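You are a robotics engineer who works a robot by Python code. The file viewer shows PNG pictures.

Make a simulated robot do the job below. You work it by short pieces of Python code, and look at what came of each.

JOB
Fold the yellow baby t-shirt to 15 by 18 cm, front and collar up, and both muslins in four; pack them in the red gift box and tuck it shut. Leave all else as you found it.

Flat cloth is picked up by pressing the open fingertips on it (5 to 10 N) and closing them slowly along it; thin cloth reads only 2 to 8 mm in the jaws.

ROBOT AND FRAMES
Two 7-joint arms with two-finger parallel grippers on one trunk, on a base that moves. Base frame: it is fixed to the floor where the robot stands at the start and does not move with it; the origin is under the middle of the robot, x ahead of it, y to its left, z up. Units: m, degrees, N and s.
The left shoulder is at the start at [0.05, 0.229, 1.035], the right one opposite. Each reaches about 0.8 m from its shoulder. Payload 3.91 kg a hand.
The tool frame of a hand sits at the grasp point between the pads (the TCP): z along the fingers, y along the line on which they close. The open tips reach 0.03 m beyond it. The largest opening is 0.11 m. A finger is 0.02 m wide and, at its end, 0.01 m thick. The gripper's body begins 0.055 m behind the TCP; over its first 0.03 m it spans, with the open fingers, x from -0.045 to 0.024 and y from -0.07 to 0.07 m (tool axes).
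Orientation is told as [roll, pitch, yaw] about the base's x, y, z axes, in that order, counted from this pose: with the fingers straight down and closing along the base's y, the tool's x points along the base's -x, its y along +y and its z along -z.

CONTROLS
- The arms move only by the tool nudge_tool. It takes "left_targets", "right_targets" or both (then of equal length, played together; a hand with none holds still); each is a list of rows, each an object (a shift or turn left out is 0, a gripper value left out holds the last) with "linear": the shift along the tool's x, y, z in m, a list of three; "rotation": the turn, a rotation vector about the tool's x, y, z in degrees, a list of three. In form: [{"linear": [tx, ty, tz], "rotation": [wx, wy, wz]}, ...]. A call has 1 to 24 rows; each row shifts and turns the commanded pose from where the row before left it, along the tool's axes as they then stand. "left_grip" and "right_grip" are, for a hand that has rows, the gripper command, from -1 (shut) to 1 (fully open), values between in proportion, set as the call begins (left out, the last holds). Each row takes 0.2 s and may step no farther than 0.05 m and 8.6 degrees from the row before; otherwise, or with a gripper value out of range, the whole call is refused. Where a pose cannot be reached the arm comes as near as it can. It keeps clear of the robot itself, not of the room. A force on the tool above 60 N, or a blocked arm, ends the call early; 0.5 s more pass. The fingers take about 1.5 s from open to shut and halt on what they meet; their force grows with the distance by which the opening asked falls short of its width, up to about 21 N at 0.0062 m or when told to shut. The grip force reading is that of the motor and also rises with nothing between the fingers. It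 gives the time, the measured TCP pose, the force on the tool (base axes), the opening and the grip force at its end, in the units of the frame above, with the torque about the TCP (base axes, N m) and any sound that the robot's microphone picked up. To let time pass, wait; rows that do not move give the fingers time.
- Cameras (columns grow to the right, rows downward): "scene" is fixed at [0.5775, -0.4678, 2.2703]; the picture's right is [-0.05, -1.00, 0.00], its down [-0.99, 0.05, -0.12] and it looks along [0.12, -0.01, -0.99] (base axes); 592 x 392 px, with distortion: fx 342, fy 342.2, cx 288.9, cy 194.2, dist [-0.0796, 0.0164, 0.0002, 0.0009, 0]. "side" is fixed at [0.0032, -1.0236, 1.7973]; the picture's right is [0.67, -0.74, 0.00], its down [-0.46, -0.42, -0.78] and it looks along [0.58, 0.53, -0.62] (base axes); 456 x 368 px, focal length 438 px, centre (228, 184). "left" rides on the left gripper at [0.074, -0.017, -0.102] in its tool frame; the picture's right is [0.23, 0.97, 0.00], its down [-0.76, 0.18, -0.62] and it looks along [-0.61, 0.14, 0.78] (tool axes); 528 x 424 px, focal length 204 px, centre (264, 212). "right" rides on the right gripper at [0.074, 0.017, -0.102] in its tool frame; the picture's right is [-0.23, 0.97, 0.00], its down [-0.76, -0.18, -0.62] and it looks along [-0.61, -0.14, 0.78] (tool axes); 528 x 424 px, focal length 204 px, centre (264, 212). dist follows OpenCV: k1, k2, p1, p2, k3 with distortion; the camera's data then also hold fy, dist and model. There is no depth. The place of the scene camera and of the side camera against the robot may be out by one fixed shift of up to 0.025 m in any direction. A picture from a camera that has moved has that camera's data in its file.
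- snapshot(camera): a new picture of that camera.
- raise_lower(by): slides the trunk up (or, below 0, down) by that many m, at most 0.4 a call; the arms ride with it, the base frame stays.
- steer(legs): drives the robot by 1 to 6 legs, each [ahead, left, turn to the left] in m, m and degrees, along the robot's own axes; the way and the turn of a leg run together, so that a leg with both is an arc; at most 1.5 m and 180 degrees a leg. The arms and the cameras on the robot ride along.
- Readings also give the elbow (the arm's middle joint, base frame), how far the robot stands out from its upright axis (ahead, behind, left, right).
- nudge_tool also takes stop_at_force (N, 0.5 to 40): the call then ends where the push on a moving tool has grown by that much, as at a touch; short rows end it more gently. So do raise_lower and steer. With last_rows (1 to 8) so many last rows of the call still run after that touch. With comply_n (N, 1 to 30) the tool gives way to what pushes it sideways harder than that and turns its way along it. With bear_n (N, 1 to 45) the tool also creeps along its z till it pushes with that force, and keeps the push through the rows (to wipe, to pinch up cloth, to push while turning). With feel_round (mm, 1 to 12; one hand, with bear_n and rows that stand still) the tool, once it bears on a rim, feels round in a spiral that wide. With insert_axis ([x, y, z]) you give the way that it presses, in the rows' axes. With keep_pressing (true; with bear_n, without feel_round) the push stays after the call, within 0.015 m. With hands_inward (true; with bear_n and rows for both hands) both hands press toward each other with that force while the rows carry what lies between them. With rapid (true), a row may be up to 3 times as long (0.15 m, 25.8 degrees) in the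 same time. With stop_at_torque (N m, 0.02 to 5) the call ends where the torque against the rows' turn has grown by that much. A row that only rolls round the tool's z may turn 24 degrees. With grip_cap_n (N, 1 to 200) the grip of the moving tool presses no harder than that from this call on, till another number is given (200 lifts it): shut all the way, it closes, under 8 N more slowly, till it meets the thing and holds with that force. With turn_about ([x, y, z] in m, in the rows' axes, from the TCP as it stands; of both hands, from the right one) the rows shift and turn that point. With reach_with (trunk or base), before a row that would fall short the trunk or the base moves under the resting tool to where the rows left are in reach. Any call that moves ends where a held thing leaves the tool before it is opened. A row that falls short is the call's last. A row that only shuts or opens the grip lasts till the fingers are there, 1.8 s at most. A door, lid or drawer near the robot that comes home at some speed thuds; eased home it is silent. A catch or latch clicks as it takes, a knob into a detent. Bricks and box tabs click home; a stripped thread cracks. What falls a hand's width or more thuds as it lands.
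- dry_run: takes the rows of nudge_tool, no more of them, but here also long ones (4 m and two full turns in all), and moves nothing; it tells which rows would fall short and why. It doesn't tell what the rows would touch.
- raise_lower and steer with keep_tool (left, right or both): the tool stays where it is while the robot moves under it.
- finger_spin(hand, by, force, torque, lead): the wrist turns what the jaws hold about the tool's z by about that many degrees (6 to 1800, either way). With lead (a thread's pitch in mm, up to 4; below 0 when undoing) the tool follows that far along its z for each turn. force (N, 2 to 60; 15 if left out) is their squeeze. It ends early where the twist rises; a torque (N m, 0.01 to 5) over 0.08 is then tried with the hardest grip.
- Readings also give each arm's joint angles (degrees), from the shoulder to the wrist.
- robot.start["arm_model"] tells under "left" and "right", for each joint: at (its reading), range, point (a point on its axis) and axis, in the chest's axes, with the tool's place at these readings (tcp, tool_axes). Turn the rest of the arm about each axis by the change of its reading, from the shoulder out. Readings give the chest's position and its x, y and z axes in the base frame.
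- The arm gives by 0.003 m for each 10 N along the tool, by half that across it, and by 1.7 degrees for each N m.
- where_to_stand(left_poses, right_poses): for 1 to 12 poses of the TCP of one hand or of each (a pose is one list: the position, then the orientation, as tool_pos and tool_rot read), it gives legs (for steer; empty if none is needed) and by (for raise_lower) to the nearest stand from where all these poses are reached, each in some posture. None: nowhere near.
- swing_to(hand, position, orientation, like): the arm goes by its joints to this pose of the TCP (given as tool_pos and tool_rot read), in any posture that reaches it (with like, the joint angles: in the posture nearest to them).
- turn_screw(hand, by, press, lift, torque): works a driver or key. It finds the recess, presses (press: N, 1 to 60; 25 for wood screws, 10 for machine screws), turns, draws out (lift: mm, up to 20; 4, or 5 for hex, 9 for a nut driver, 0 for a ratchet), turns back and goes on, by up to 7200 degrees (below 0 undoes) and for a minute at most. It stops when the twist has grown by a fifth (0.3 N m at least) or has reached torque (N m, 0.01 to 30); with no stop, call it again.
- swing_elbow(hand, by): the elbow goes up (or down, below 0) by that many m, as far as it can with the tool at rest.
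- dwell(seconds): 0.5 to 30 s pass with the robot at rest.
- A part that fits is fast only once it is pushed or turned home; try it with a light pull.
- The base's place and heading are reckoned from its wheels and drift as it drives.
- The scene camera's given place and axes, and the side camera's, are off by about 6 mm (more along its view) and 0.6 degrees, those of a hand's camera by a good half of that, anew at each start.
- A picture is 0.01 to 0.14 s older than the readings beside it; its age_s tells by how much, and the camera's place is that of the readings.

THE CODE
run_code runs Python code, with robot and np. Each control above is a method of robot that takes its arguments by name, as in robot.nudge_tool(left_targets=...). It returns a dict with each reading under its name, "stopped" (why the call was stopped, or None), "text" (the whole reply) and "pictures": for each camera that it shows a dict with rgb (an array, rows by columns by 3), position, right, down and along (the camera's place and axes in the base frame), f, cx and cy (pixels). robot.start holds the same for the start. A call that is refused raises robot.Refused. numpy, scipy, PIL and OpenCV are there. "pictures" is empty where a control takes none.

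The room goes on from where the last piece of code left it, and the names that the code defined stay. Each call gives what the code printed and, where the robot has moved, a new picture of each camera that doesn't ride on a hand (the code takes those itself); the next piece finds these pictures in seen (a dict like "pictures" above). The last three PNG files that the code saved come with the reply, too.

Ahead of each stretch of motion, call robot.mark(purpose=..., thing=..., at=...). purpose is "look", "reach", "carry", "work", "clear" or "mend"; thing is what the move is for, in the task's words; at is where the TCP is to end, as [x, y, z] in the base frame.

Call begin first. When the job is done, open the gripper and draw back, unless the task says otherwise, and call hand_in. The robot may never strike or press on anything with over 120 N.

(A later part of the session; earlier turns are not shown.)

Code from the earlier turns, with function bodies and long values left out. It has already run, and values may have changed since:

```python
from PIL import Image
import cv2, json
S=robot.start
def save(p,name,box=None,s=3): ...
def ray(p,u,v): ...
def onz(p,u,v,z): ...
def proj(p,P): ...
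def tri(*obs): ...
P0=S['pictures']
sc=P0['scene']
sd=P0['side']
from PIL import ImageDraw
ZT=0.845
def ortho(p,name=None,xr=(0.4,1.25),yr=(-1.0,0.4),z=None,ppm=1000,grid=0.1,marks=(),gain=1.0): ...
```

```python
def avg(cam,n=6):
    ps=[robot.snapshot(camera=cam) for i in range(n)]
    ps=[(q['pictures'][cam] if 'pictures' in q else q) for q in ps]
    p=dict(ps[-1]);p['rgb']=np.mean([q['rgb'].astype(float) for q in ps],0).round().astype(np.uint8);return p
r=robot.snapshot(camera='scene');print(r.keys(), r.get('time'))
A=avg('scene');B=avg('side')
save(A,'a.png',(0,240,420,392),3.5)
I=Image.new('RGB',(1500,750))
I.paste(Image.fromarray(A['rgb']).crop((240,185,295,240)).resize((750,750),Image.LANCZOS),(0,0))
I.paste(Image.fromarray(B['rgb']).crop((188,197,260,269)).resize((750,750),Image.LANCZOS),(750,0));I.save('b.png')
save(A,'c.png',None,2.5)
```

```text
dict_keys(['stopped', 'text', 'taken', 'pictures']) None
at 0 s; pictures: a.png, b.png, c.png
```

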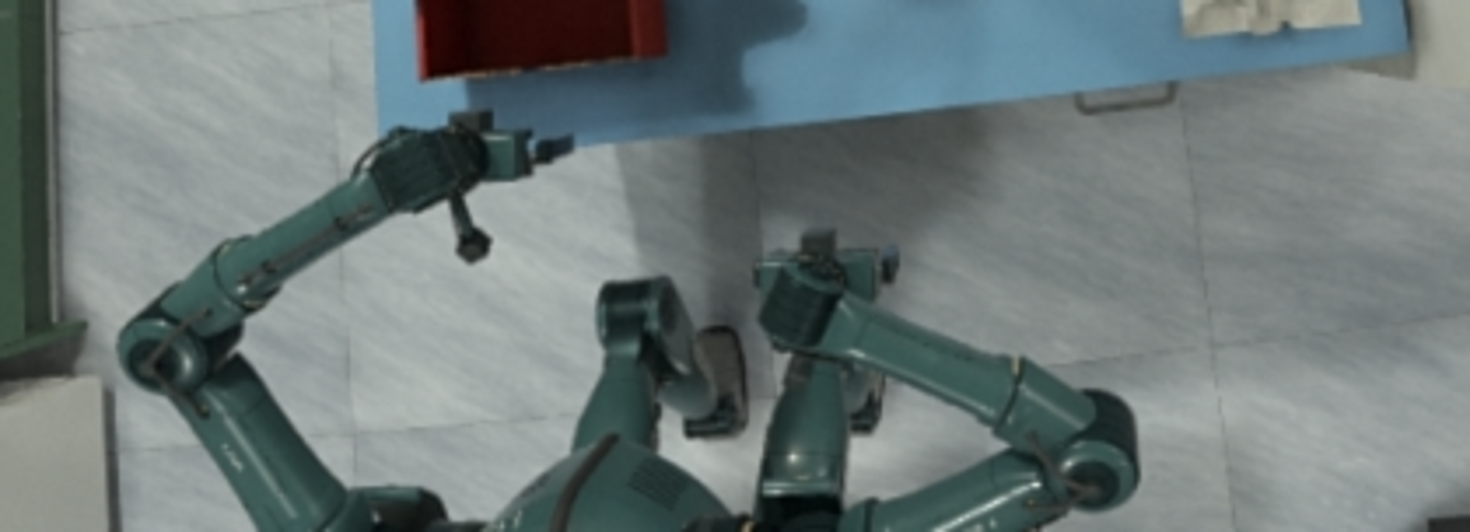

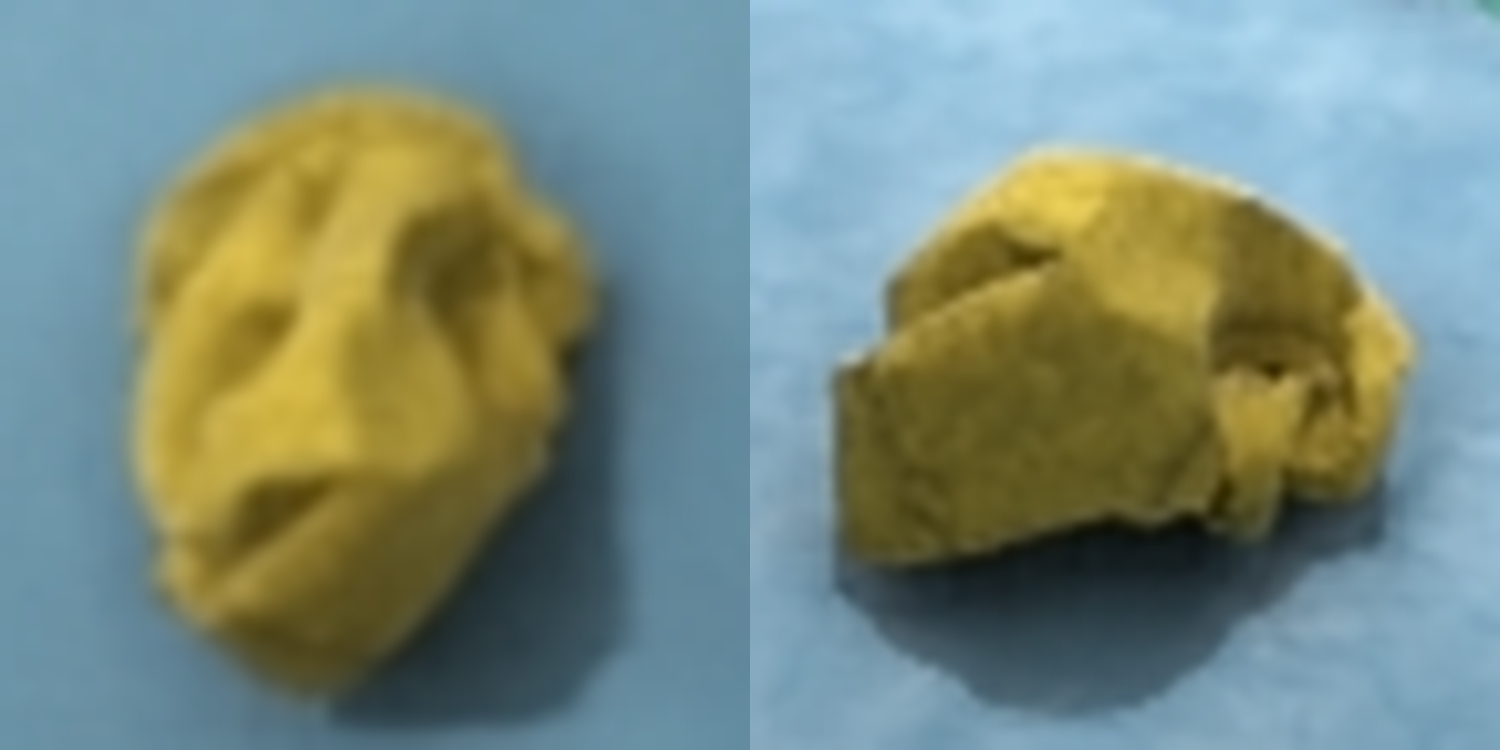

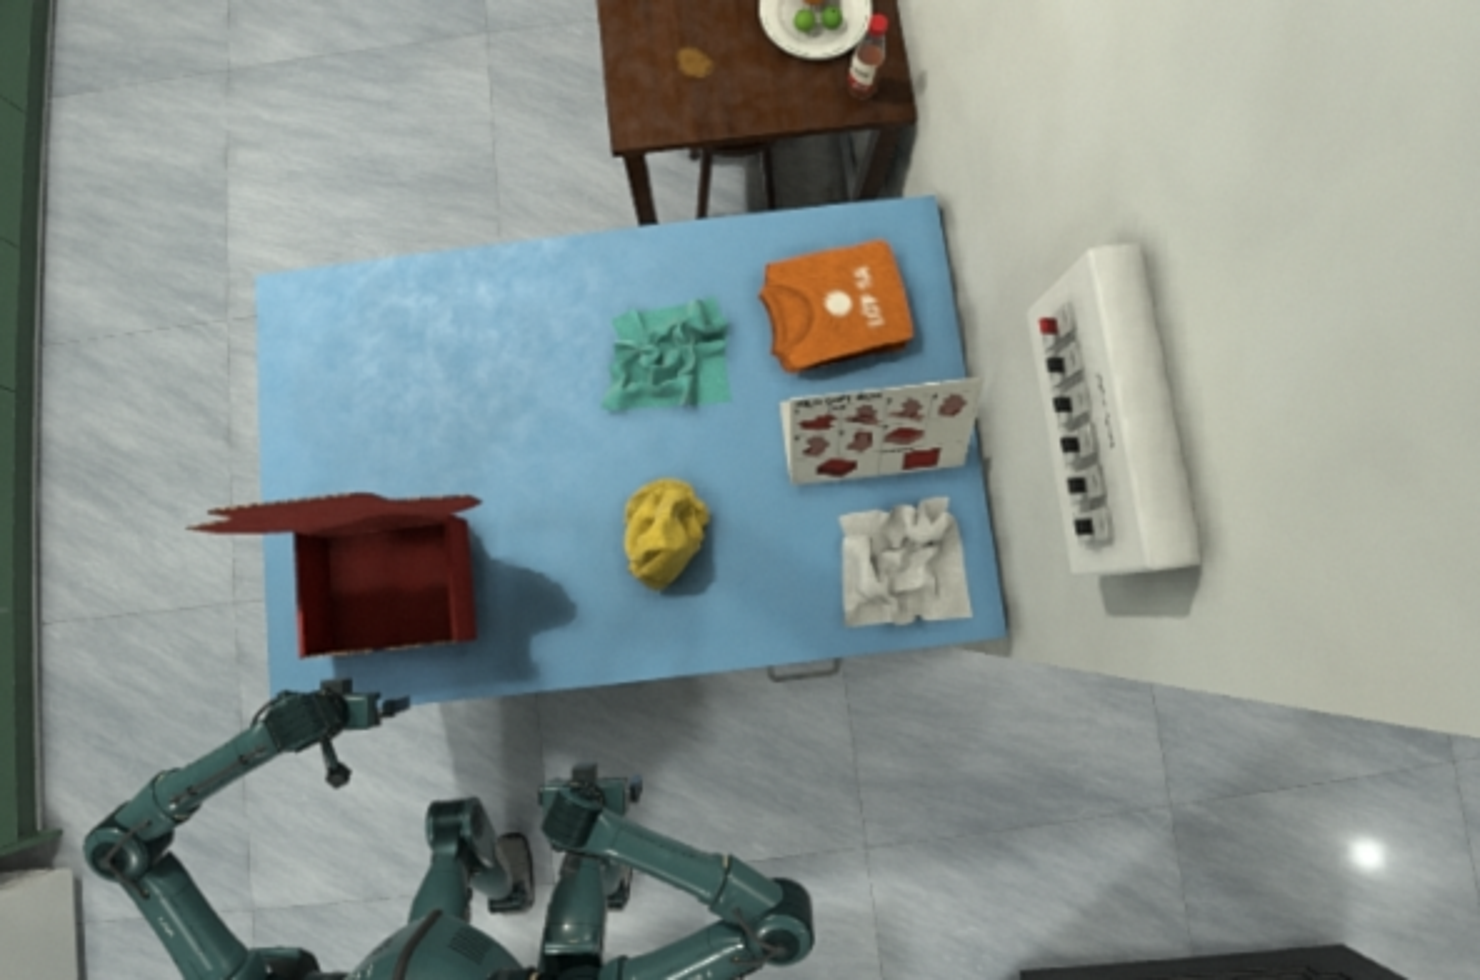

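```python
from scipy.spatial.transform import Rotation as Rot, Slerp
from scipy.optimize import least_squares
R0=np.diag([-1.,1,-1])
def RR(roll=0,pitch=0,yaw=0): return Rot.from_euler('xyz',[roll,pitch,yaw],degrees=True).as_matrix()@R0
def eul(R): return Rot.from_matrix(R@R0.T).as_euler('xyz',degrees=True)
def TR(yaw,tilt=0,tdir=0):
    """hand with yaw about vertical, then fingers leaned by tilt toward azimuth tdir"""
    a=np.radians(tdir);ax=np.array([np.sin(a),-np.cos(a),0])
    return Rot.from_rotvec(ax*np.radians(tilt)).as_matrix()@RR(0,0,yaw)
ST=dict(S)
def pose(h): return np.array(ST[h+'_tool_pos'],float),RR(*ST[h+'_tool_rot'])
def upd(r,show=True):
    for k,v in r.items():
        if k not in('pictures','text'): ST[k]=v
    if show:
        print('t',r.get('time'),'stop',r.get('stopped'))
        for h in('left','right'):
            print(' ',h,ST[h+'_tool_pos'],ST[h+'_tool_rot'],'F',ST[h+'_ft_force'],'gap',ST[h+'_finger_gap'],'gf',ST[h+'_finger_force'],'q',[int(round(x)) for x in ST[h+'_joint angles']],'el',np.round(ST[h+'_elbow'],2))
        known=('time','left_','right_','trunk','robot x','stands','chest')
        ex=[l for l in r.get('text','').split('\n') if l and not l.startswith(known)]
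        if ex: print('  !!',ex)
    return r
AM=S['arm_model']
def fk(h,q,full=False):
    m=AM[h];R=np.eye(3);t=np.zeros(3);pts=[]
    for i in range(7):
        a=np.array(m['axis'][i],float);a/=np.linalg.norm(a);p=np.array(m['point'][i])
        pts.append(R@p+t)
        Ri=Rot.from_rotvec(a*np.radians(q[i]-m['at'][i])).as_matrix()
        t=R@(p-Ri@p)+t;R=R@Ri
    P=R@np.array(m['tcp'])+t;RT=R@np.array(m['tool_axes']).T
    return (P,RT,pts) if full else (P,RT)
def chest(): return np.array(ST['chest position'],float),np.array(ST['chest axes'],float).T
def ik(h,P,R,q0=None,ch=None,w=0.0003):
    c,Rc=ch if ch is not None else chest()
    Pl=Rc.T@(np.array(P)-c);Rl=Rc.T@R
    q0=np.array(ST[h+'_joint angles'] if q0 is None else q0,float);rg=np.array(AM[h]['range'])
    def f(q):
        p,r=fk(h,q);return np.r_[(p-Pl)*10,Rot.from_matrix(r@Rl.T).as_rotvec()*2,(q-q0)*w]
    s=least_squares(f,np.clip(q0,rg[:,0]+3.1,rg[:,1]-3.1),bounds=(rg[:,0]+3,rg[:,1]-3))
    p,r,pts=fk(h,s.x,True)
    return s.x.round(0),round(float(np.linalg.norm(p-Pl)),3),round(float(np.degrees(np.linalg.norm(Rot.from_matrix(r@Rl.T).as_rotvec()))),1),(Rc@pts[3]+c).round(2)
ch=(np.array([0.2,-0.3,1.2]),Rot.from_euler('z',3,degrees=True).as_matrix())
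for h,P,R in [('left',[0.8,-0.2,0.875],TR(0)),('left',[0.9,-0.29,0.875],TR(0,30,0)),('right',[0.9,-0.49,0.875],TR(0,30,0)),('right',[0.9,-0.49,0.875],TR(-180,30,0)),('left',[0.5,-0.25,0.875],TR(0)),('right',[0.5,-0.45,0.875],TR(0)),('right',[0.6,-0.4,1.3],TR(0,45,30)),('left',[0.6,-0.25,1.3],TR(0,45,-30)),('right',[0.7,-0.85,0.875],TR(-90)),('right',[0.75,-0.45,0.875],TR(0))]:
    print(h,P,eul(R).round(),ik(h,P,R,ch=ch))
print(robot.where_to_stand(left_poses=[[0.8,-0.2,0.875,0,0,0],[0.5,-0.25,0.875,0,0,0]],right_poses=[[0.8,-0.5,0.875,0,0,0],[0.5,-0.45,0.875,0,0,0]]))
# left cam check of table corner and box
for z in (0.82,0.83,0.845): print(z,onz(P0['left'],1082/2.5,349/2.5,z).round(3),onz(sd,92/3,560/3,z).round(3),onz(P0['left'],836/2.5,469/2.5,z).round(3))
```

```text
left [0.8, -0.2, 0.875] [0. 0. 0.] (array([  80.,    1., -103.,   36.,   95.,  -74.,   32.]), 0.0, 0.0, array([ 0.54, -0.06,  1.14]))
left [0.9, -0.29, 0.875] [  0. -30.   0.] (array([  75.,  -20., -111.,    8.,   87.,  -45.,   34.]), 0.012, 2.4, array([ 0.52, -0.18,  1.12]))
right [0.9, -0.49, 0.875] [  0. -30.   0.] (array([  83.,   23., -112.,   51., -101.,   42., -136.]), 0.0, 0.0, array([ 0.56, -0.61,  1.16]))
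right [0.9, -0.49, 0.875] [  0.  30. 180.] (array([  72.,   10., -144.,    5., -161.,  -48., -169.]), 0.031, 63.9, array([ 0.55, -0.55,  1.09]))
left [0.5, -0.25, 0.875] [0. 0. 0.] (array([  79.,   21., -107.,  119.,   71.,  -77.,   98.]), 0.0, 0.0, array([0.52, 0.04, 1.14]))
right [0.5, -0.45, 0.875] [0. 0. 0.] (array([  82.,   48., -113.,  132., -114.,   73.,  -88.]), 0.0, 0.0, array([ 0.49, -0.73,  1.16]))
right [0.6, -0.4, 1.3] [ 27. -38.  -9.] (array([131.,  51., -84., 123., -81.,  77., -99.]), 0.0, 0.0, array([ 0.43, -0.75,  1.34]))
left [0.6, -0.25, 1.3] [-27. -38.   9.] (array([121.,  34., -75., 116.,  91., -80.,  86.]), 0.0, 0.0, array([0.46, 0.1 , 1.34]))
right [0.7, -0.85, 0.875] [  0.   0. -90.] (array([  85.,   64., -114.,   54.,  -75.,   66.,  -99.]), 0.0, 0.0, array([ 0.43, -0.79,  1.18]))
right [0.75, -0.45, 0.875] [0. 0. 0.] (array([  86.,   29., -109.,   74.,  -87.,   69., -132.]), 0.0, 0.0, array([ 0.55, -0.64,  1.17]))
{'stopped': None, 'text': 'legs: [[0.3, -0.3, 0.0]]\nby: -0.2', 'legs': [[0.3, -0.3, 0.0]], 'by': -0.2, 'pictures': {}}
0.82 [0.434 0.308 0.82 ] [0.429 0.309 0.82 ] [0.529 0.216 0.82 ]
0.83 [0.433 0.299 0.83 ] [0.425 0.295 0.83 ] [0.524 0.21  0.83 ]
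0.845 [0.431 0.286 0.845] [0.418 0.275 0.845] [0.517 0.203 0.845]
at 0 s; pictures: scene, side
```

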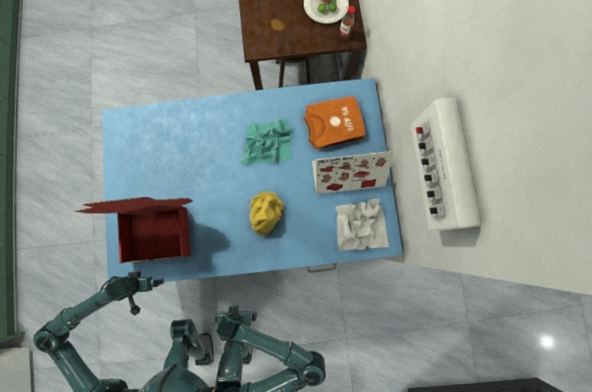

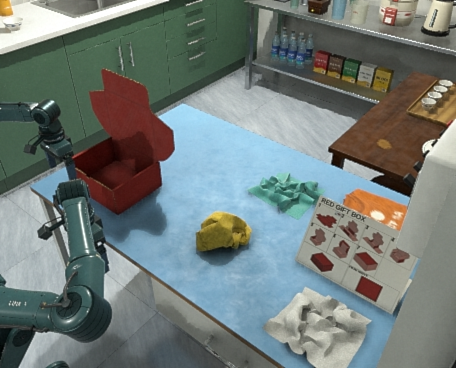

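```python
robot.mark(purpose='reach',thing='yellow baby t-shirt',at=[0.62,-0.36,0.93])
upd(robot.raise_lower(by=0.18))
r=upd(robot.steer(legs=[[0.205,-0.33,3.1]]))
print(r['text'])
L=avg('left',3);Rr=avg('right',3)
save(L,'a.png',None,2.5);save(Rr,'b.png',None,2.5)
```

```text
t 2.9 stop None
  left [0.47, 0.0937, 1.1602] [-0.2, 0.5, -0.2] F [-0.1, 0.1, 0.0] gap 0.1102 gf 0.0 q [109, 27, -92, 89, 108, -97, 63] el [0.32 0.35 1.31]
  right [0.3337, -0.2465, 1.1385] [0.0, 0.6, 0.1] F [0.0, -0.2, 0.0] gap 0.1102 gf 0.1 q [119, 65, -99, 127, -69, 97, -118] el [ 0.18 -0.5   1.29]
t 6.2 stop None
  left [0.6715, -0.2059, 1.161] [-0.2, 0.5, 2.8] F [-0.1, 0.0, 0.1] gap 0.1102 gf 0.1 q [109, 27, -92, 89, 108, -97, 63] el [0.51 0.04 1.31]
  right [0.5532, -0.5525, 1.1389] [0.0, 0.5, 3.1] F [0.0, -0.2, -0.1] gap 0.1102 gf 0.0 q [119, 65, -98, 127, -69, 97, -118] el [ 0.42 -0.81  1.29]
time: 6.2
left_tool_pos: [0.6715, -0.2059, 1.161]
left_tool_rot: [-0.2, 0.5, 2.8]
left_ft_force: [-0.1, 0.0, 0.1]
left_moment: [0.0, -0.01, 0.0]
left_finger_gap: 0.1102
left_finger_force: 0.1
left_joint angles: [109.1, 26.8, -91.7, 89.2, 107.6, -97.1, 63.1]
left_elbow: [0.509, 0.0439, 1.3081]
right_tool_pos: [0.5532, -0.5525, 1.1389]
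right_tool_rot: [0.0, 0.5, 3.1]
right_ft_force: [0.0, -0.2, -0.1]
right_moment: [0.04, 0.0, 0.01]
right_finger_gap: 0.1102
right_finger_force: 0.0
right_joint angles: [119.3, 64.9, -98.5, 127.1, -68.7, 97.2, -117.6]
right_elbow: [0.415, -0.814, 1.286]
trunk travel left (down, up): [-0.435, 0.068]
robot x, y, heading: [0.2065, -0.3237, 2.6]
stands out: [0.52, 0.3, 0.41, 0.56]
chest position: [0.2073, -0.3238, 1.2149]
chest axes: [[0.9986, 0.052, 0.0], [-0.052, 0.9986, 0.0004], [0.0, -0.0004, 1.0]]
at 6 s; pictures: scene, side, a.png, b.png
```

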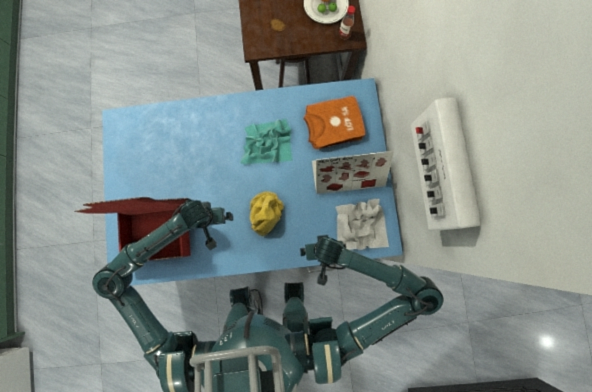

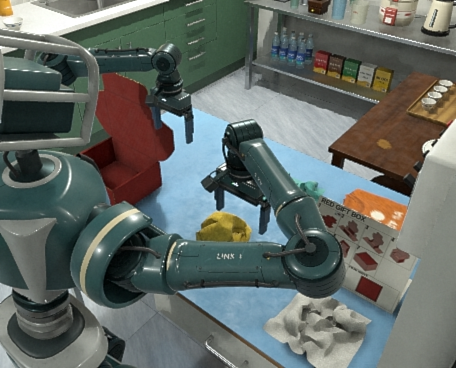

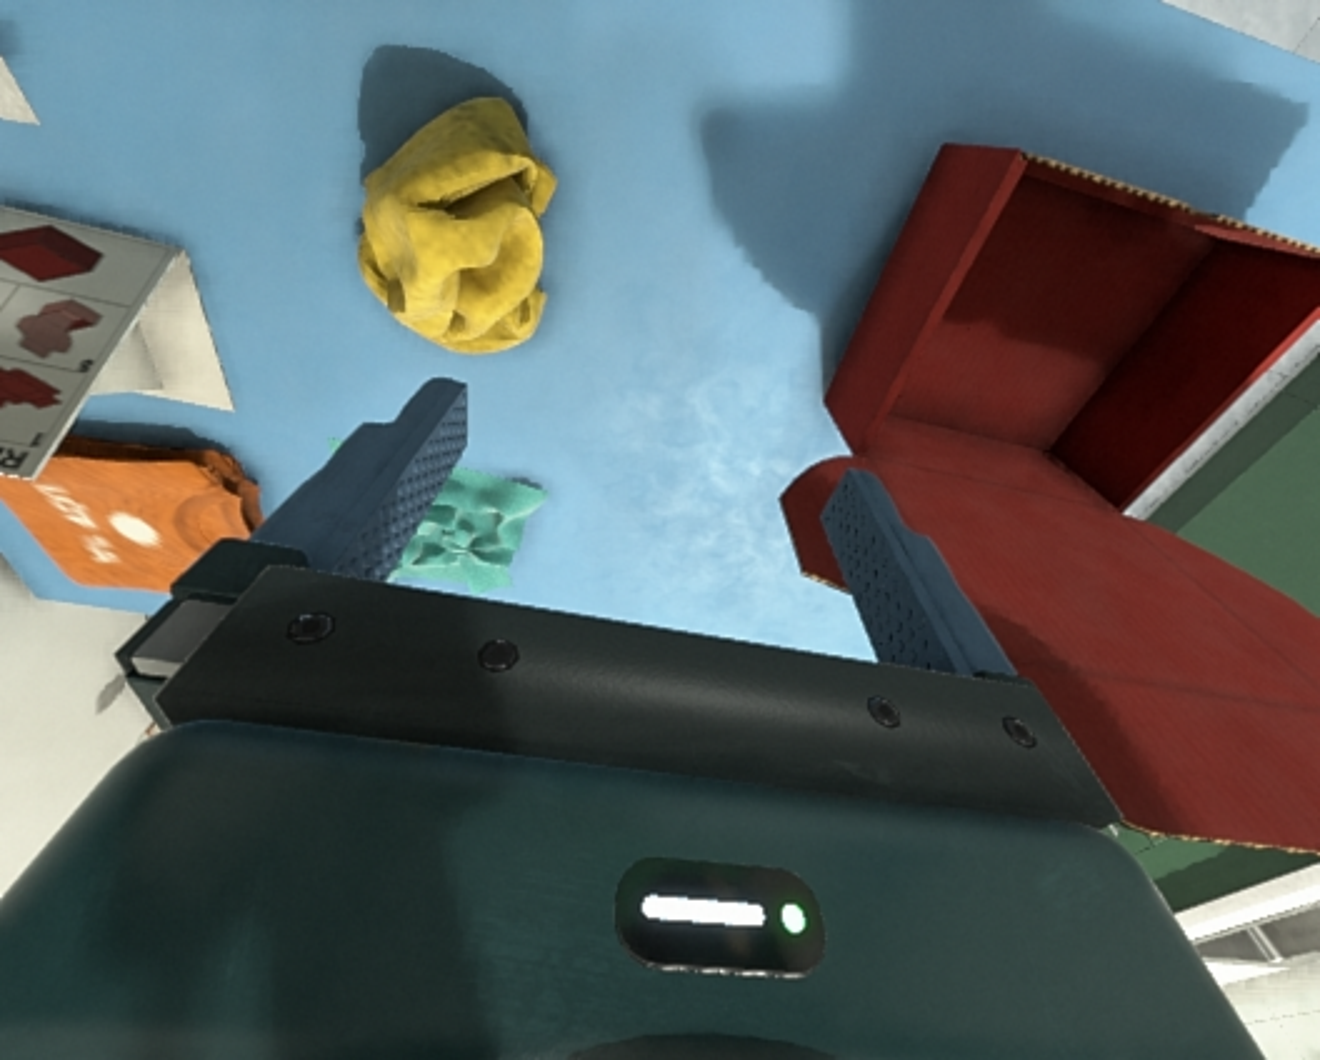

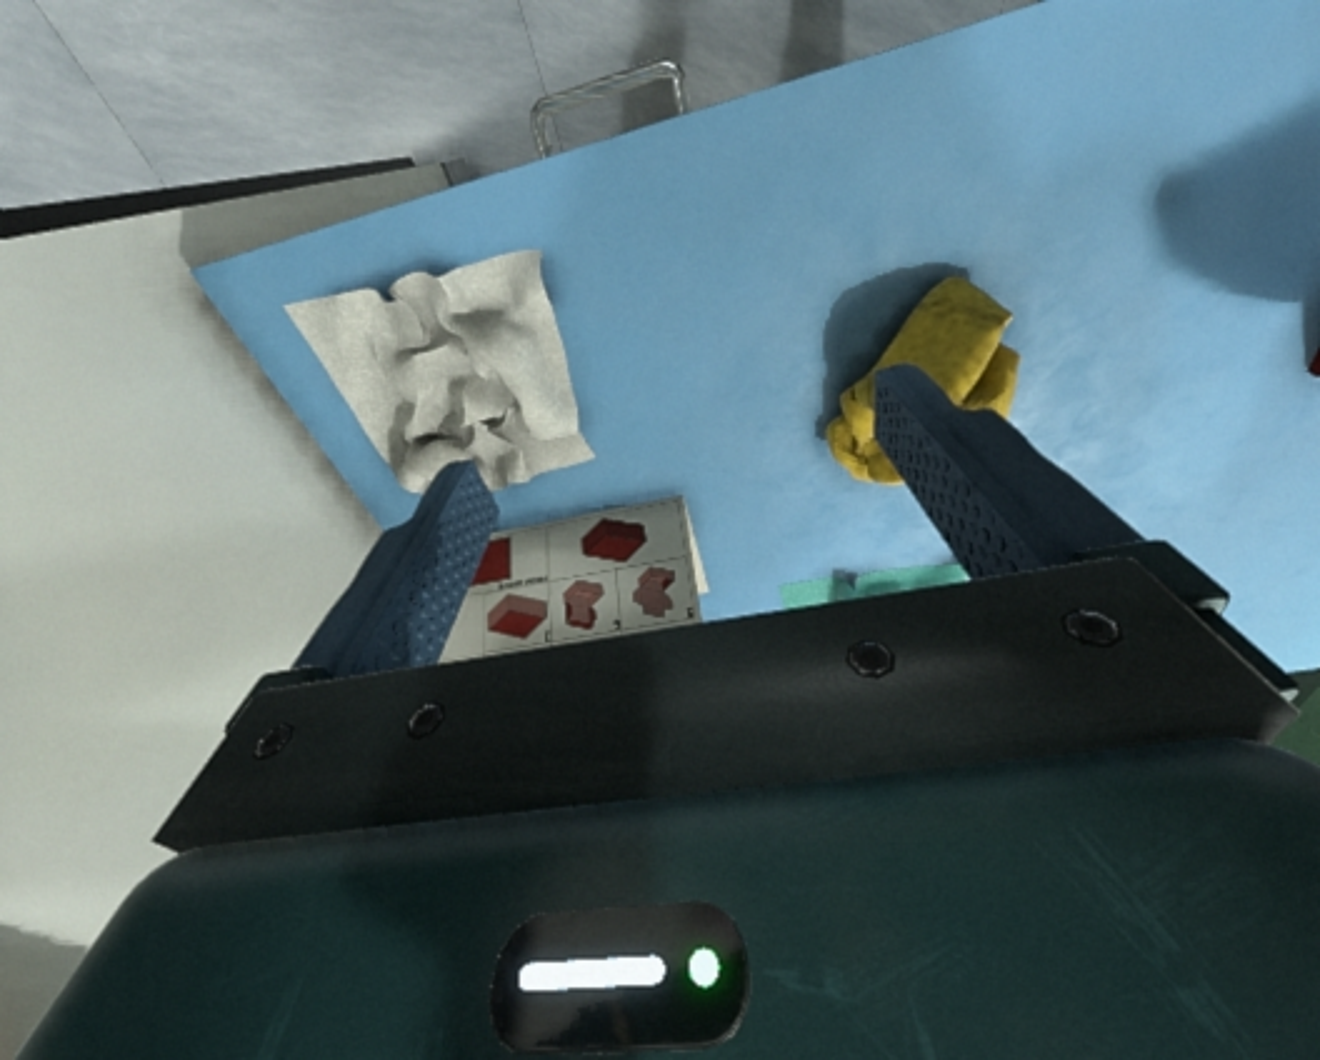

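```python
print('panel near-top',tri((sc,1150/2.5,570/2.5),(sd,1282/3,478/3)))
print('panel near-bot',tri((sc,1072/2.5,573/2.5),(sd,1188/3,750/3)))
k=2.5
print('white FL corner',tri((L,39/k,124/k),(Rr,595/k,457/k)))
print('card near-left',tri((L,185/k,249/k),(Rr,682/k,495/k)))
print('card far-left',tri((L,234/k,410/k),(Rr,708/k,592/k)))
print('green NR',tri((L,330/k,440/k),(Rr,780/k,585/k)))
print('sleeve a',tri((L,505/k,97/k),(Rr,1013/k,316/k)))
ZT=0.83
ortho(L,'a.png');ortho(Rr,'b.png');ortho(A,'c.png',z=0.845)
```

```text
panel near-top (array([ 0.5742, -0.8914,  1.4347]), [0.0009, 0.0009])
panel near-bot (array([ 0.5759, -0.8908,  1.2445]), [0.0004, 0.0004])
white FL corner (array([ 0.7158, -0.6469,  0.8078]), [0.0, 0.0])
card near-left (array([ 0.7749, -0.5701,  0.8073]), [0.0001, 0.0001])
card far-left (array([ 0.9129, -0.5597,  0.8124]), [0.0003, 0.0003])
green NR (array([ 0.9217, -0.4755,  0.8093]), [0.0017, 0.0017])
sleeve a (array([ 0.6148, -0.3195,  0.8775]), [0.0057, 0.0057])
at 6 s; pictures: a.png, b.png, c.png
```

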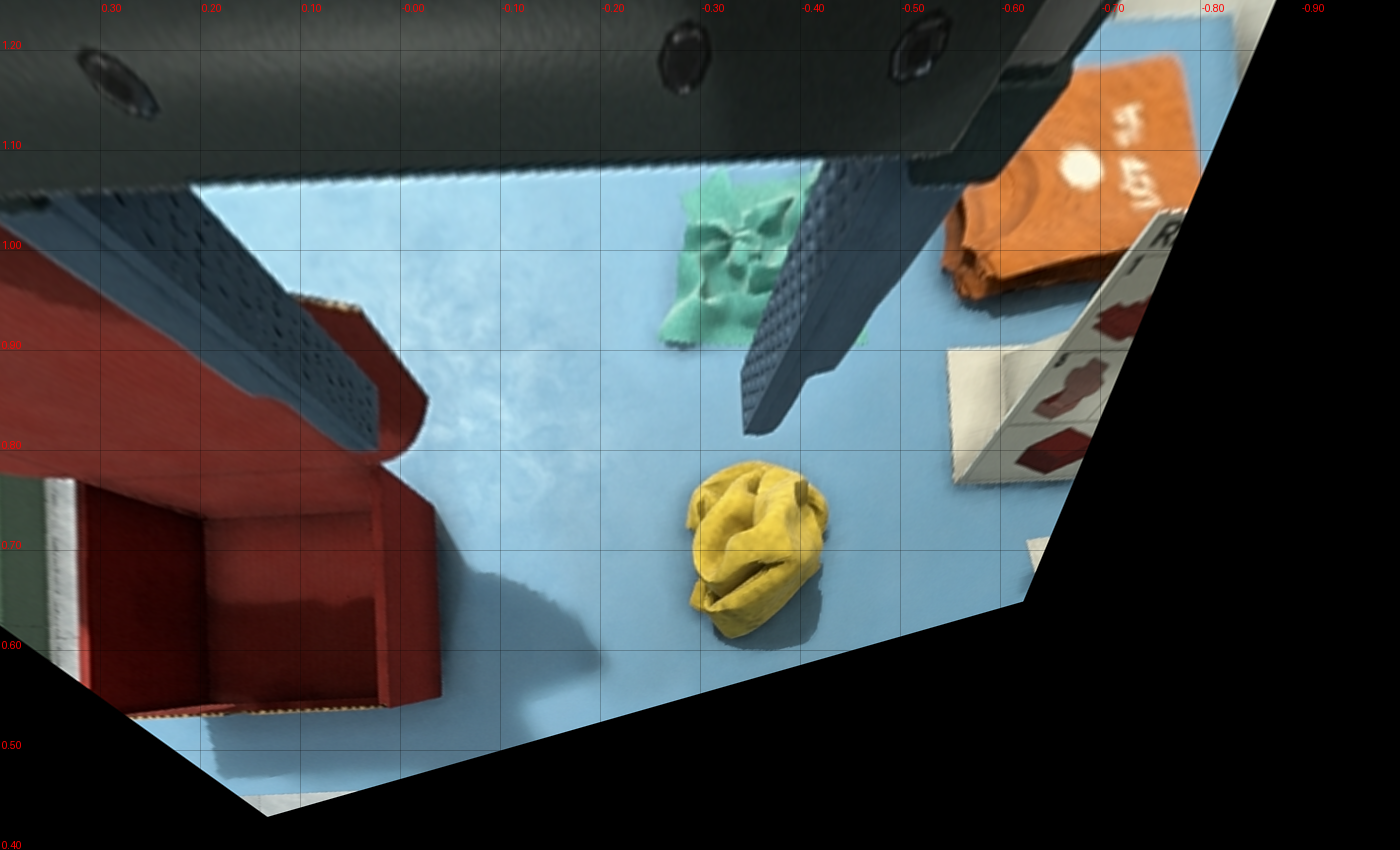

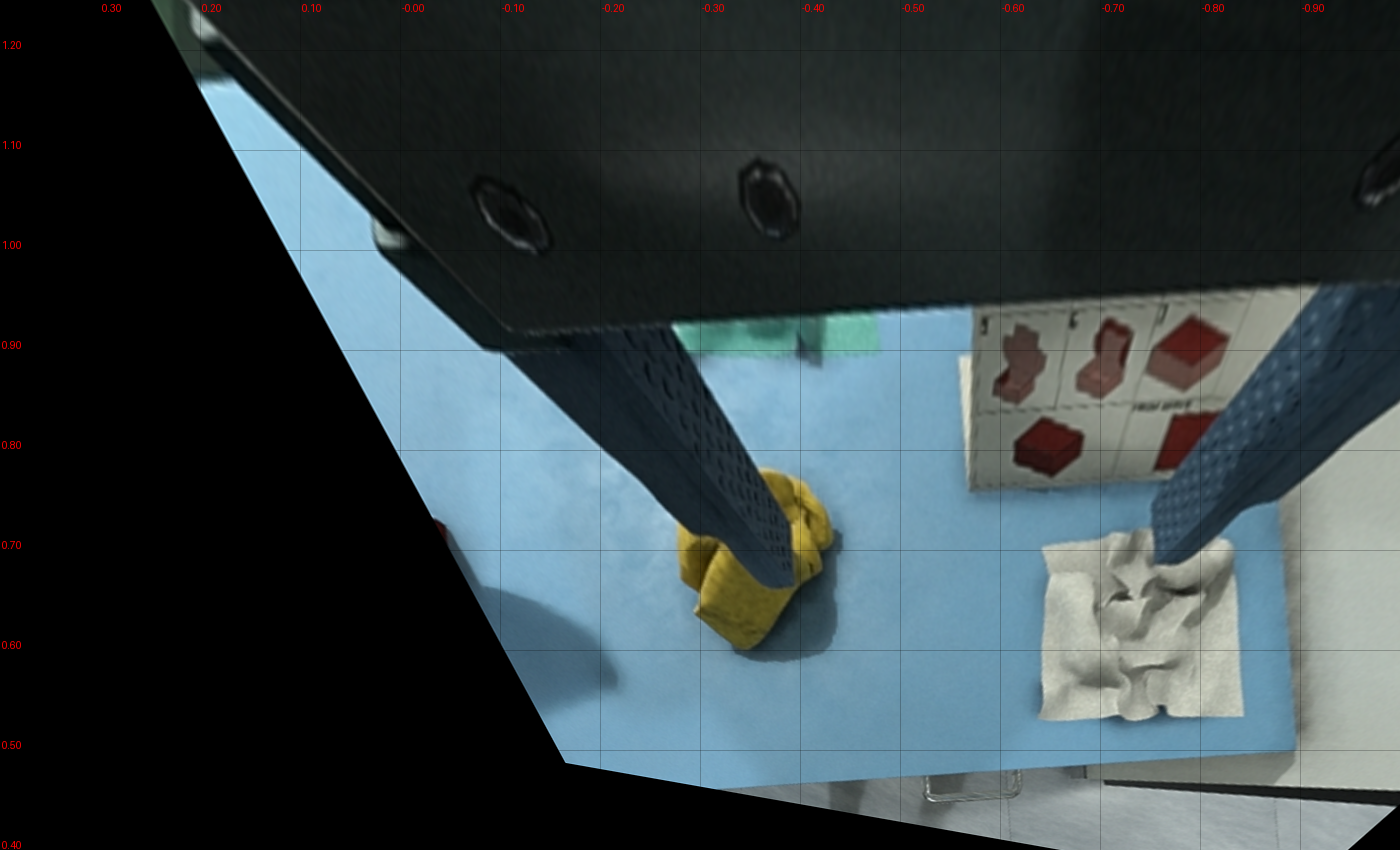

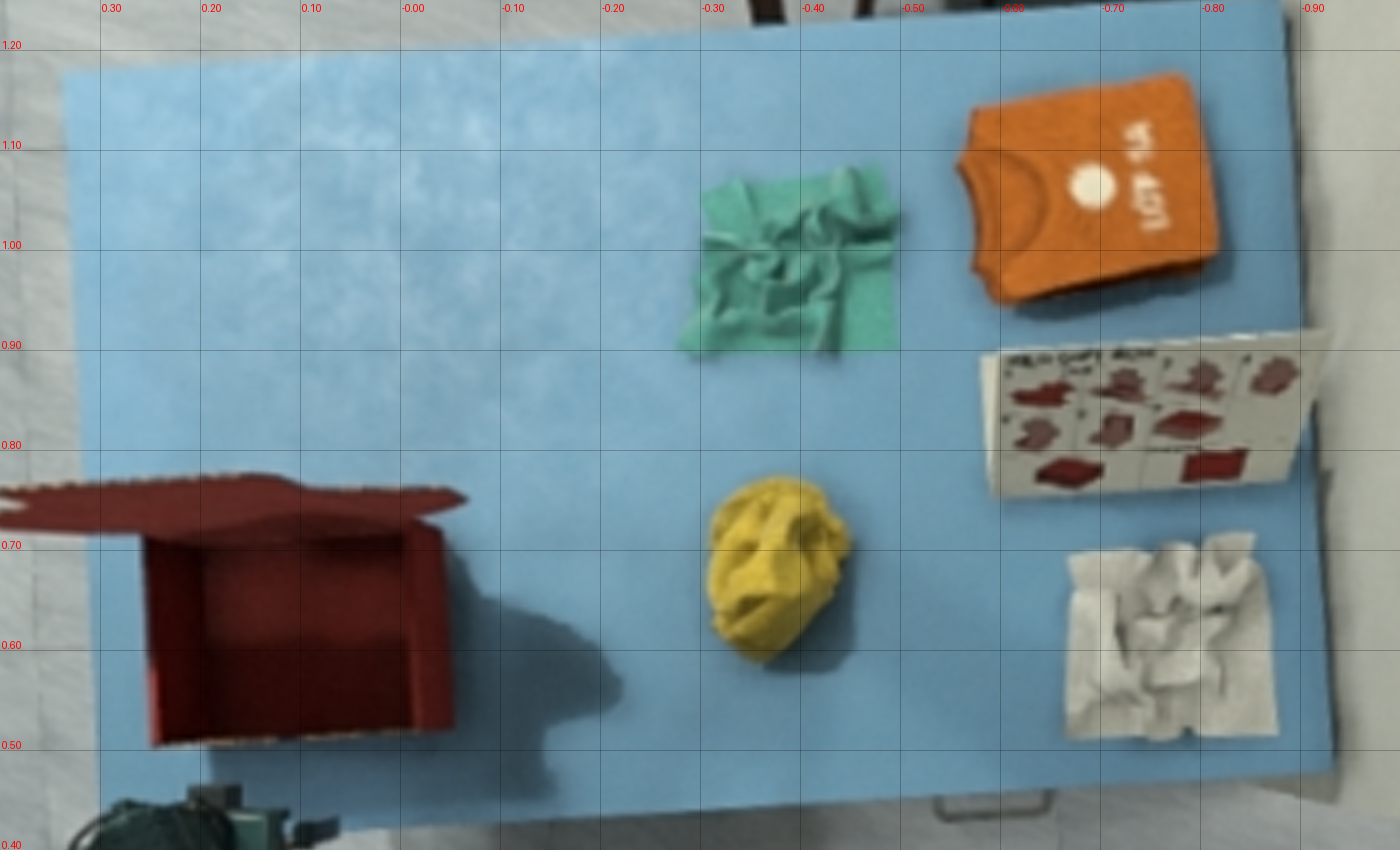

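```python
from scipy.interpolate import PchipInterpolator, CubicSpline
from scipy.spatial.transform import RotationSpline
CMD={h:pose(h) for h in('left','right')}
def G(w): return float(np.clip(w/0.055-1,-1,1))
def ang(Ra,Rb): return np.degrees(np.linalg.norm(Rot.from_matrix(Ra.T@Rb).as_rotvec()))
def plan(left=None,right=None,v=0.2,w=38,n=None,ease=True,lin=False,hold=0):
    W={}
    for h,wp in(('left',left),('right',right)):
        if wp is None: continue
        P,R=[CMD[h][0]],[CMD[h][1]]
        for x in wp:
            if isinstance(x,tuple): P.append(np.array(x[0],float));R.append(R[-1] if x[1] is None else x[1])
            else: P.append(np.array(x,float));R.append(R[-1])
        W[h]=(np.array(P),R)
    def dur(P,R): return np.array([max(np.linalg.norm(P[i+1]-P[i])/v,ang(R[i],R[i+1])/w,1e-3) for i in range(len(P)-1)])
    D={h:dur(*W[h]) for h in W}
    if len(W)==2 and len(D['left'])==len(D['right']):
        m=np.maximum(D['left'],D['right']);D={h:m for h in W}
    T=max(d.sum() for d in D.values())
    N=n or max(1,int(np.ceil(T/0.2))+(1 if ease and T>0.3 else 0))
    while True:
        wt=np.ones(N)
        if ease and N>=3: wt[0]=wt[-1]=0.5
        s=np.r_[0,np.cumsum(wt)]/wt.sum();out={};ok=True
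        for h,(P,R) in W.items():
            k=np.r_[0,np.cumsum(D[h])]/D[h].sum();k[-1]=1;s[-1]=1
            Ps=np.stack([np.interp(s,k,P[:,j]) for j in range(3)],1) if lin or len(P)==2 else PchipInterpolator(k,P)(s)
            Rs=Slerp(k,Rot.from_matrix(R))(s).as_matrix()
            rows=[]
            for i in range(N):
                l=Rs[i].T@(Ps[i+1]-Ps[i]);rv=np.degrees(Rot.from_matrix(Rs[i].T@Rs[i+1]).as_rotvec())
                if np.linalg.norm(l)>0.0495 or np.linalg.norm(rv)>8.5: ok=False
                rows.append({'linear':[float(x) for x in l],'rotation':[float(x) for x in rv]})
            rows+= [{'linear':[0,0,0]}]*hold
            out[h]=(rows,Ps,Rs)
        if ok: return out
        N+=1
def dry(**kw):
    o=plan(**kw);n=len(next(iter(o.values()))[0])
    a={}
    for h in o:
        rows,Ps,Rs=o[h]
        if n>24:
            idx=np.unique(np.linspace(0,len(Ps)-1,24).round().astype(int))
            rows=[{'linear':list(map(float,Rs[i].T@(Ps[j]-Ps[i]))),'rotation':list(map(float,np.degrees(Rot.from_matrix(Rs[i].T@Rs[j]).as_rotvec())))} for i,j in zip(idx[:-1],idx[1:])]
        a[h+'_targets']=rows
    r=robot.dry_run(**a);print('dry',n,'rows:',r['text']);return r
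def go(left=None,right=None,v=0.2,w=38,n=None,ease=True,lin=False,hold=0,lg=None,rg=None,show=True,**kw):
    o=plan(left,right,v,w,n,ease,lin,hold);N=len(next(iter(o.values()))[0])
    nc=int(np.ceil(N/24));ed=np.linspace(0,N,nc+1).round().astype(int)
    for a,b in zip(ed[:-1],ed[1:]):
        args={h+'_targets':o[h][0][a:b] for h in o}
        if a==0:
            if lg is not None: args['left_grip']=G(lg)
            if rg is not None: args['right_grip']=G(rg)
        r=robot.nudge_tool(**args,**kw);upd(r,show and (b==N or bool(r['stopped'])))
        if r['stopped']: break
    for h in o:
        tgt=(o[h][1][-1],o[h][2][-1]);m=pose(h);e=np.linalg.norm(tgt[0]-m[0]);ea=ang(tgt[1],m[1])
        if r['stopped'] or 'bear_n' in kw or e>0.004 or ea>2:
            CMD[h]=m
            if show and not r['stopped']: print('  off',h,(m[0]-tgt[0]).round(4),round(ea,1))
        else: CMD[h]=(m[0],m[1]) if np.linalg.norm(ST[h+'_ft_force'])<3 else tgt
    return r
def sync():
    for h in CMD: CMD[h]=pose(h)
ZT=0.815
robot.mark(purpose='reach',thing='yellow baby t-shirt',at=[0.625,-0.335,0.865])
dry(left=[([0.64,-0.32,1.0],TR(-40))])
r=go(left=[([0.64,-0.32,1.0],TR(-40))],lg=0.05)
print(r['pictures'].keys())
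L2=avg('left',3);save(L2,'a.png',None,2.5)
```

```text
dry 7 rows: every row is in reach
t 8.0 stop None
  left [0.639, -0.3195, 0.9998] [0.0, 0.0, -40.2] F [0.1, 0.2, 0.1] gap 0.05 gf 0.0 q [93, 11, -98, 91, 92, -83, 36] el [ 0.55 -0.04  1.23]
  right [0.553, -0.5515, 1.1389] [0.0, 0.5, 3.2] F [-0.1, -0.1, 0.0] gap 0.1102 gf 0.1 q [119, 65, -98, 127, -69, 97, -118] el [ 0.42 -0.81  1.29]
  !! ["left joints allow a turn about the tool's z of: [200.0, -160.0]"]
dict_keys([])
at 8 s; pictures: scene, side, a.png
```

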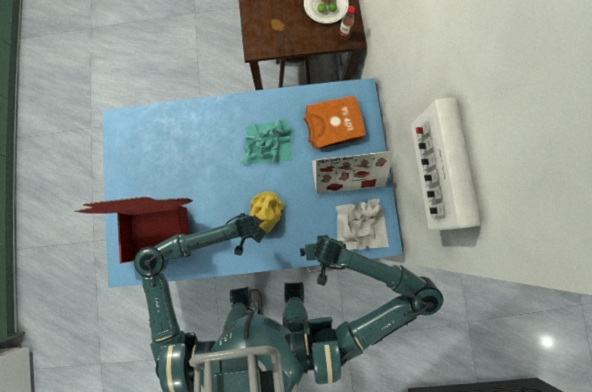

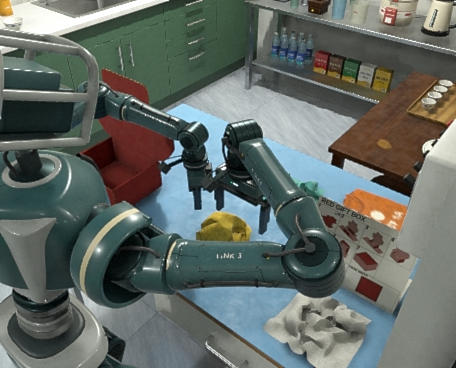

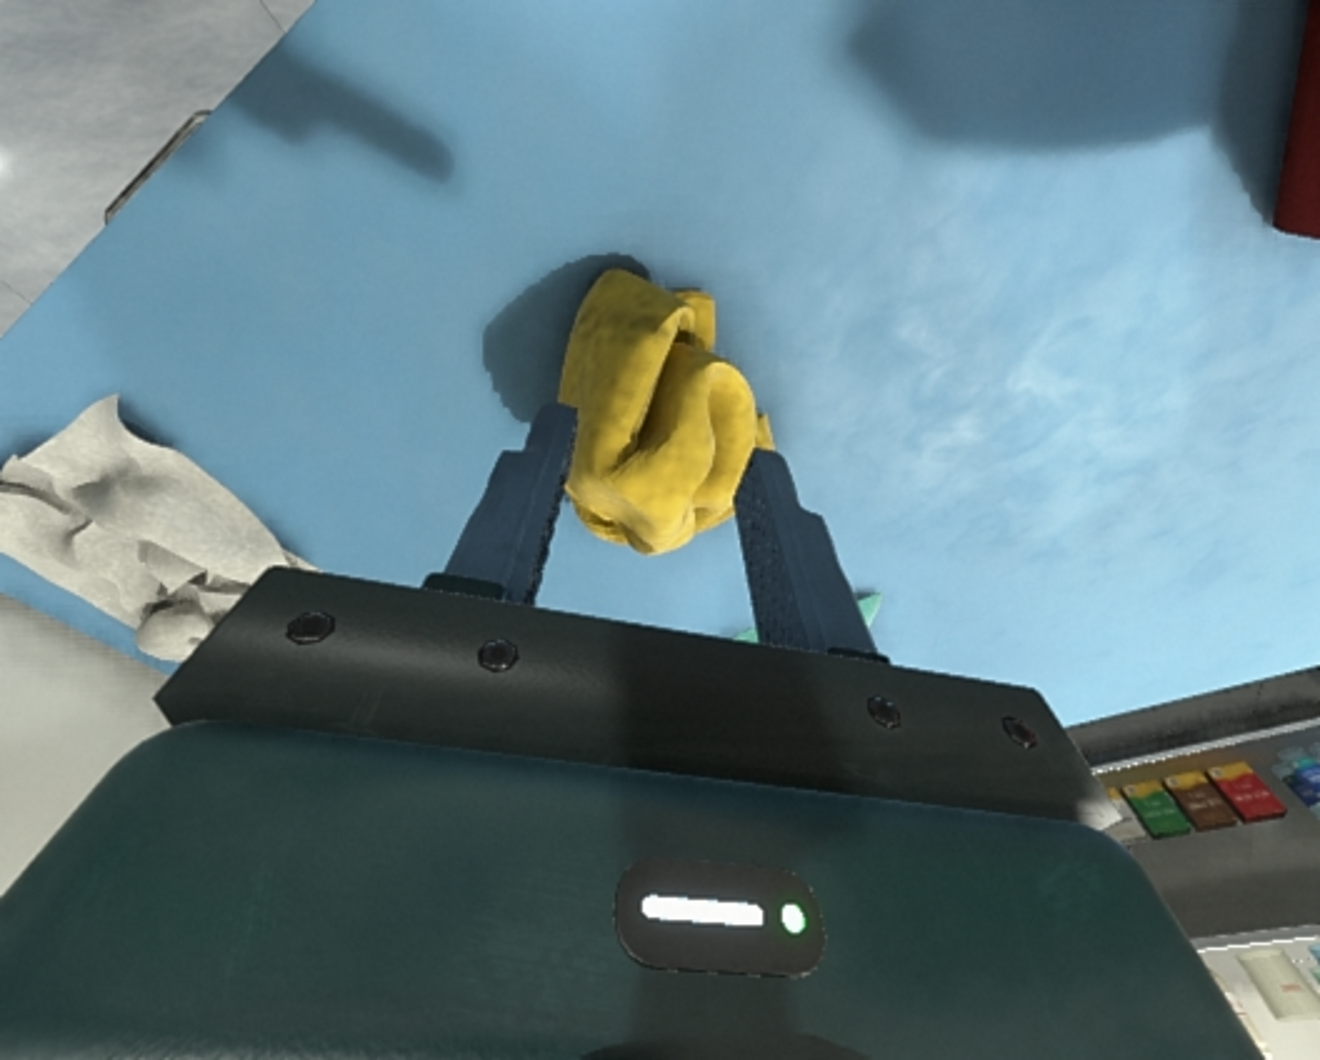

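```python
def crop(p,box,s): return Image.fromarray(p['rgb']).crop(box).resize((int((box[2]-box[0])*s),int((box[3]-box[1])*s)),Image.LANCZOS)
def gridcrop(p,box,s,step=10):
    I=crop(p,box,s);d=ImageDraw.Draw(I,'RGBA')
    for u in range(int(np.ceil(box[0]/step))*step,box[2],step):
        x=(u-box[0]+.5)*s;d.line([(x,0),(x,8)],fill=(255,0,0,255));d.text((x+2,8),str(u),fill=(255,0,0,255))
    for v in range(int(np.ceil(box[1]/step))*step,box[3],step):
        y=(v-box[1]+.5)*s;d.line([(0,y),(8,y)],fill=(255,0,0,255));d.text((10,y-5),str(v),fill=(255,0,0,255))
    return I
def row(ims,name):
    I=Image.new('RGB',(sum(i.width for i in ims),max(i.height for i in ims)));x=0
    for i in ims: I.paste(i,(x,0));x+=i.width
    I.save(name)
row([gridcrop(L,(135,30,235,150),6),gridcrop(L2,(215,100,320,225),6),gridcrop(Rr,(325,100,415,200),6)],'a.png')
print(tri((L,529/k,161/k),(L2,690/k,308/k),(Rr,1013/k,316/k)))
print(tri((L,505/k,97/k),(L2,612/k,270/k),(Rr,958/k,278/k)))
print(tri((L,557/k,182/k),(L2,714/k,294/k)))
```

```text
(array([ 0.6367, -0.3038,  0.8479]), [0.0028, 0.0028, 0.0049])
(array([ 0.6108, -0.3323,  0.8144]), [0.0005, 0.0027, 0.0031])
(array([ 0.6492, -0.2915,  0.8096]), [0.0003, 0.0003])
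at 8 s; pictures: a.png
```

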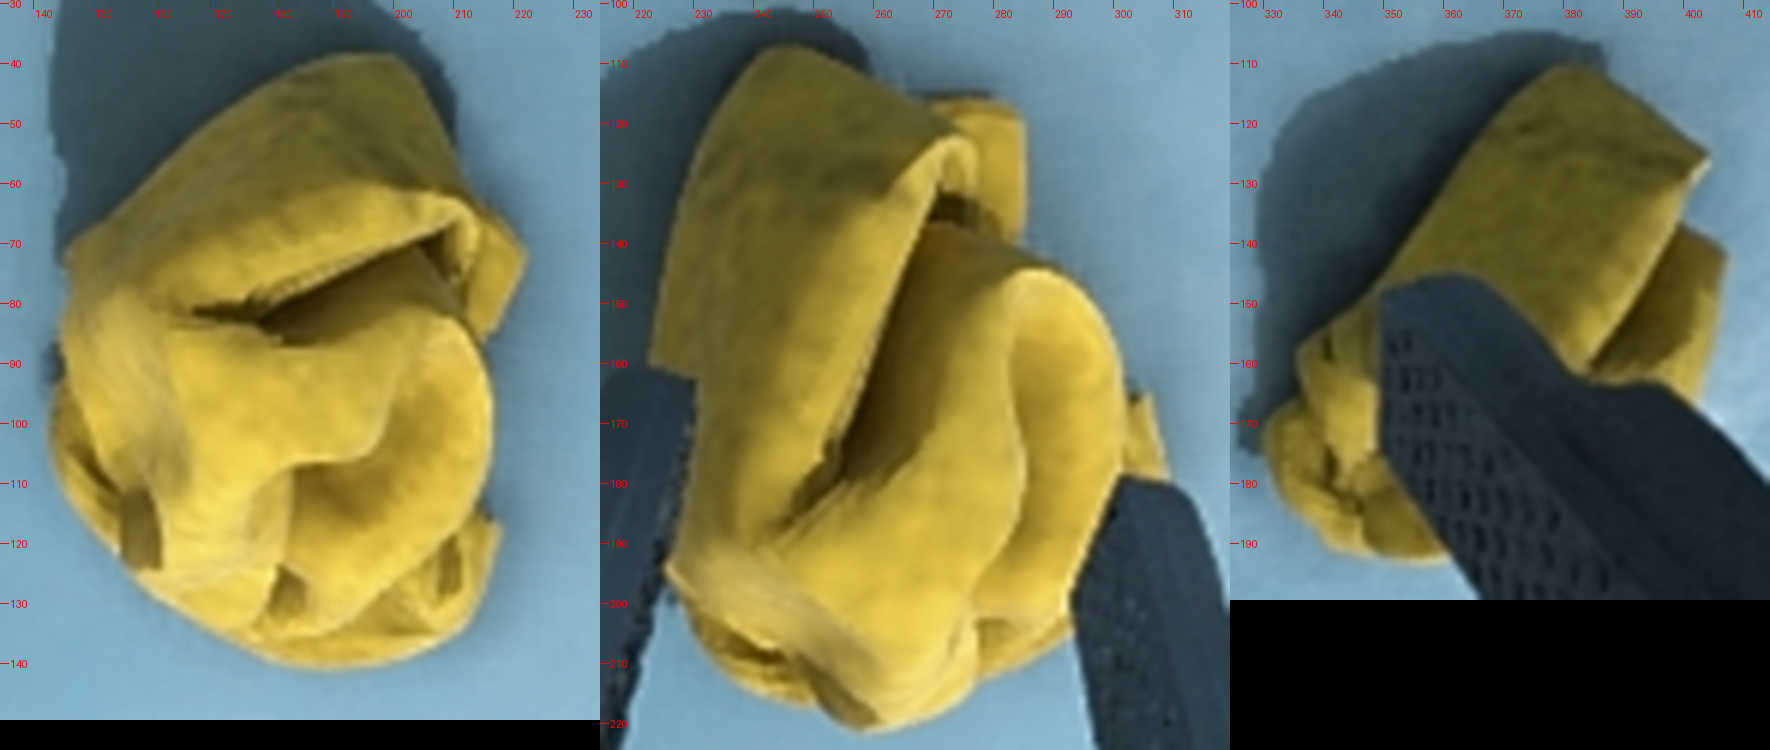

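```python
go(left=[([0.634,-0.314,0.87],TR(-42))],show=False)
r=go(left=[[0.634,-0.314,0.828]],v=0.03,stop_at_force=5,ease=False)
p=avg('left',2);save(p,'a.png',(130,60,400,290),4)
```

```text
t 11.9 stop stopped in row 8 (left hand): the force on the tool changed by as much as was asked; the commanded pose now lies on the row's line, as far along as the tool got
  left [0.6339, -0.3151, 0.8315] [-0.2, 0.1, -41.7] F [-0.1, 0.4, 1.6] gap 0.05 gf 0.1 q [77, 8, -110, 81, 80, -68, 33] el [ 0.54 -0.05  1.14]
  right [0.5528, -0.5516, 1.139] [0.0, 0.5, 3.1] F [0.0, 0.1, 0.1] gap 0.1102 gf 0.1 q [119, 65, -98, 127, -69, 97, -118] el [ 0.42 -0.81  1.28]
  !! ["left joints allow a turn about the tool's z of: [200.0, -140.0]", "stopped in row 8 (left hand): the force on the tool changed by as much as was asked; the commanded pose now lies on the row's line, as far along as the tool got"]
at 12 s; pictures: scene, side, a.png
```

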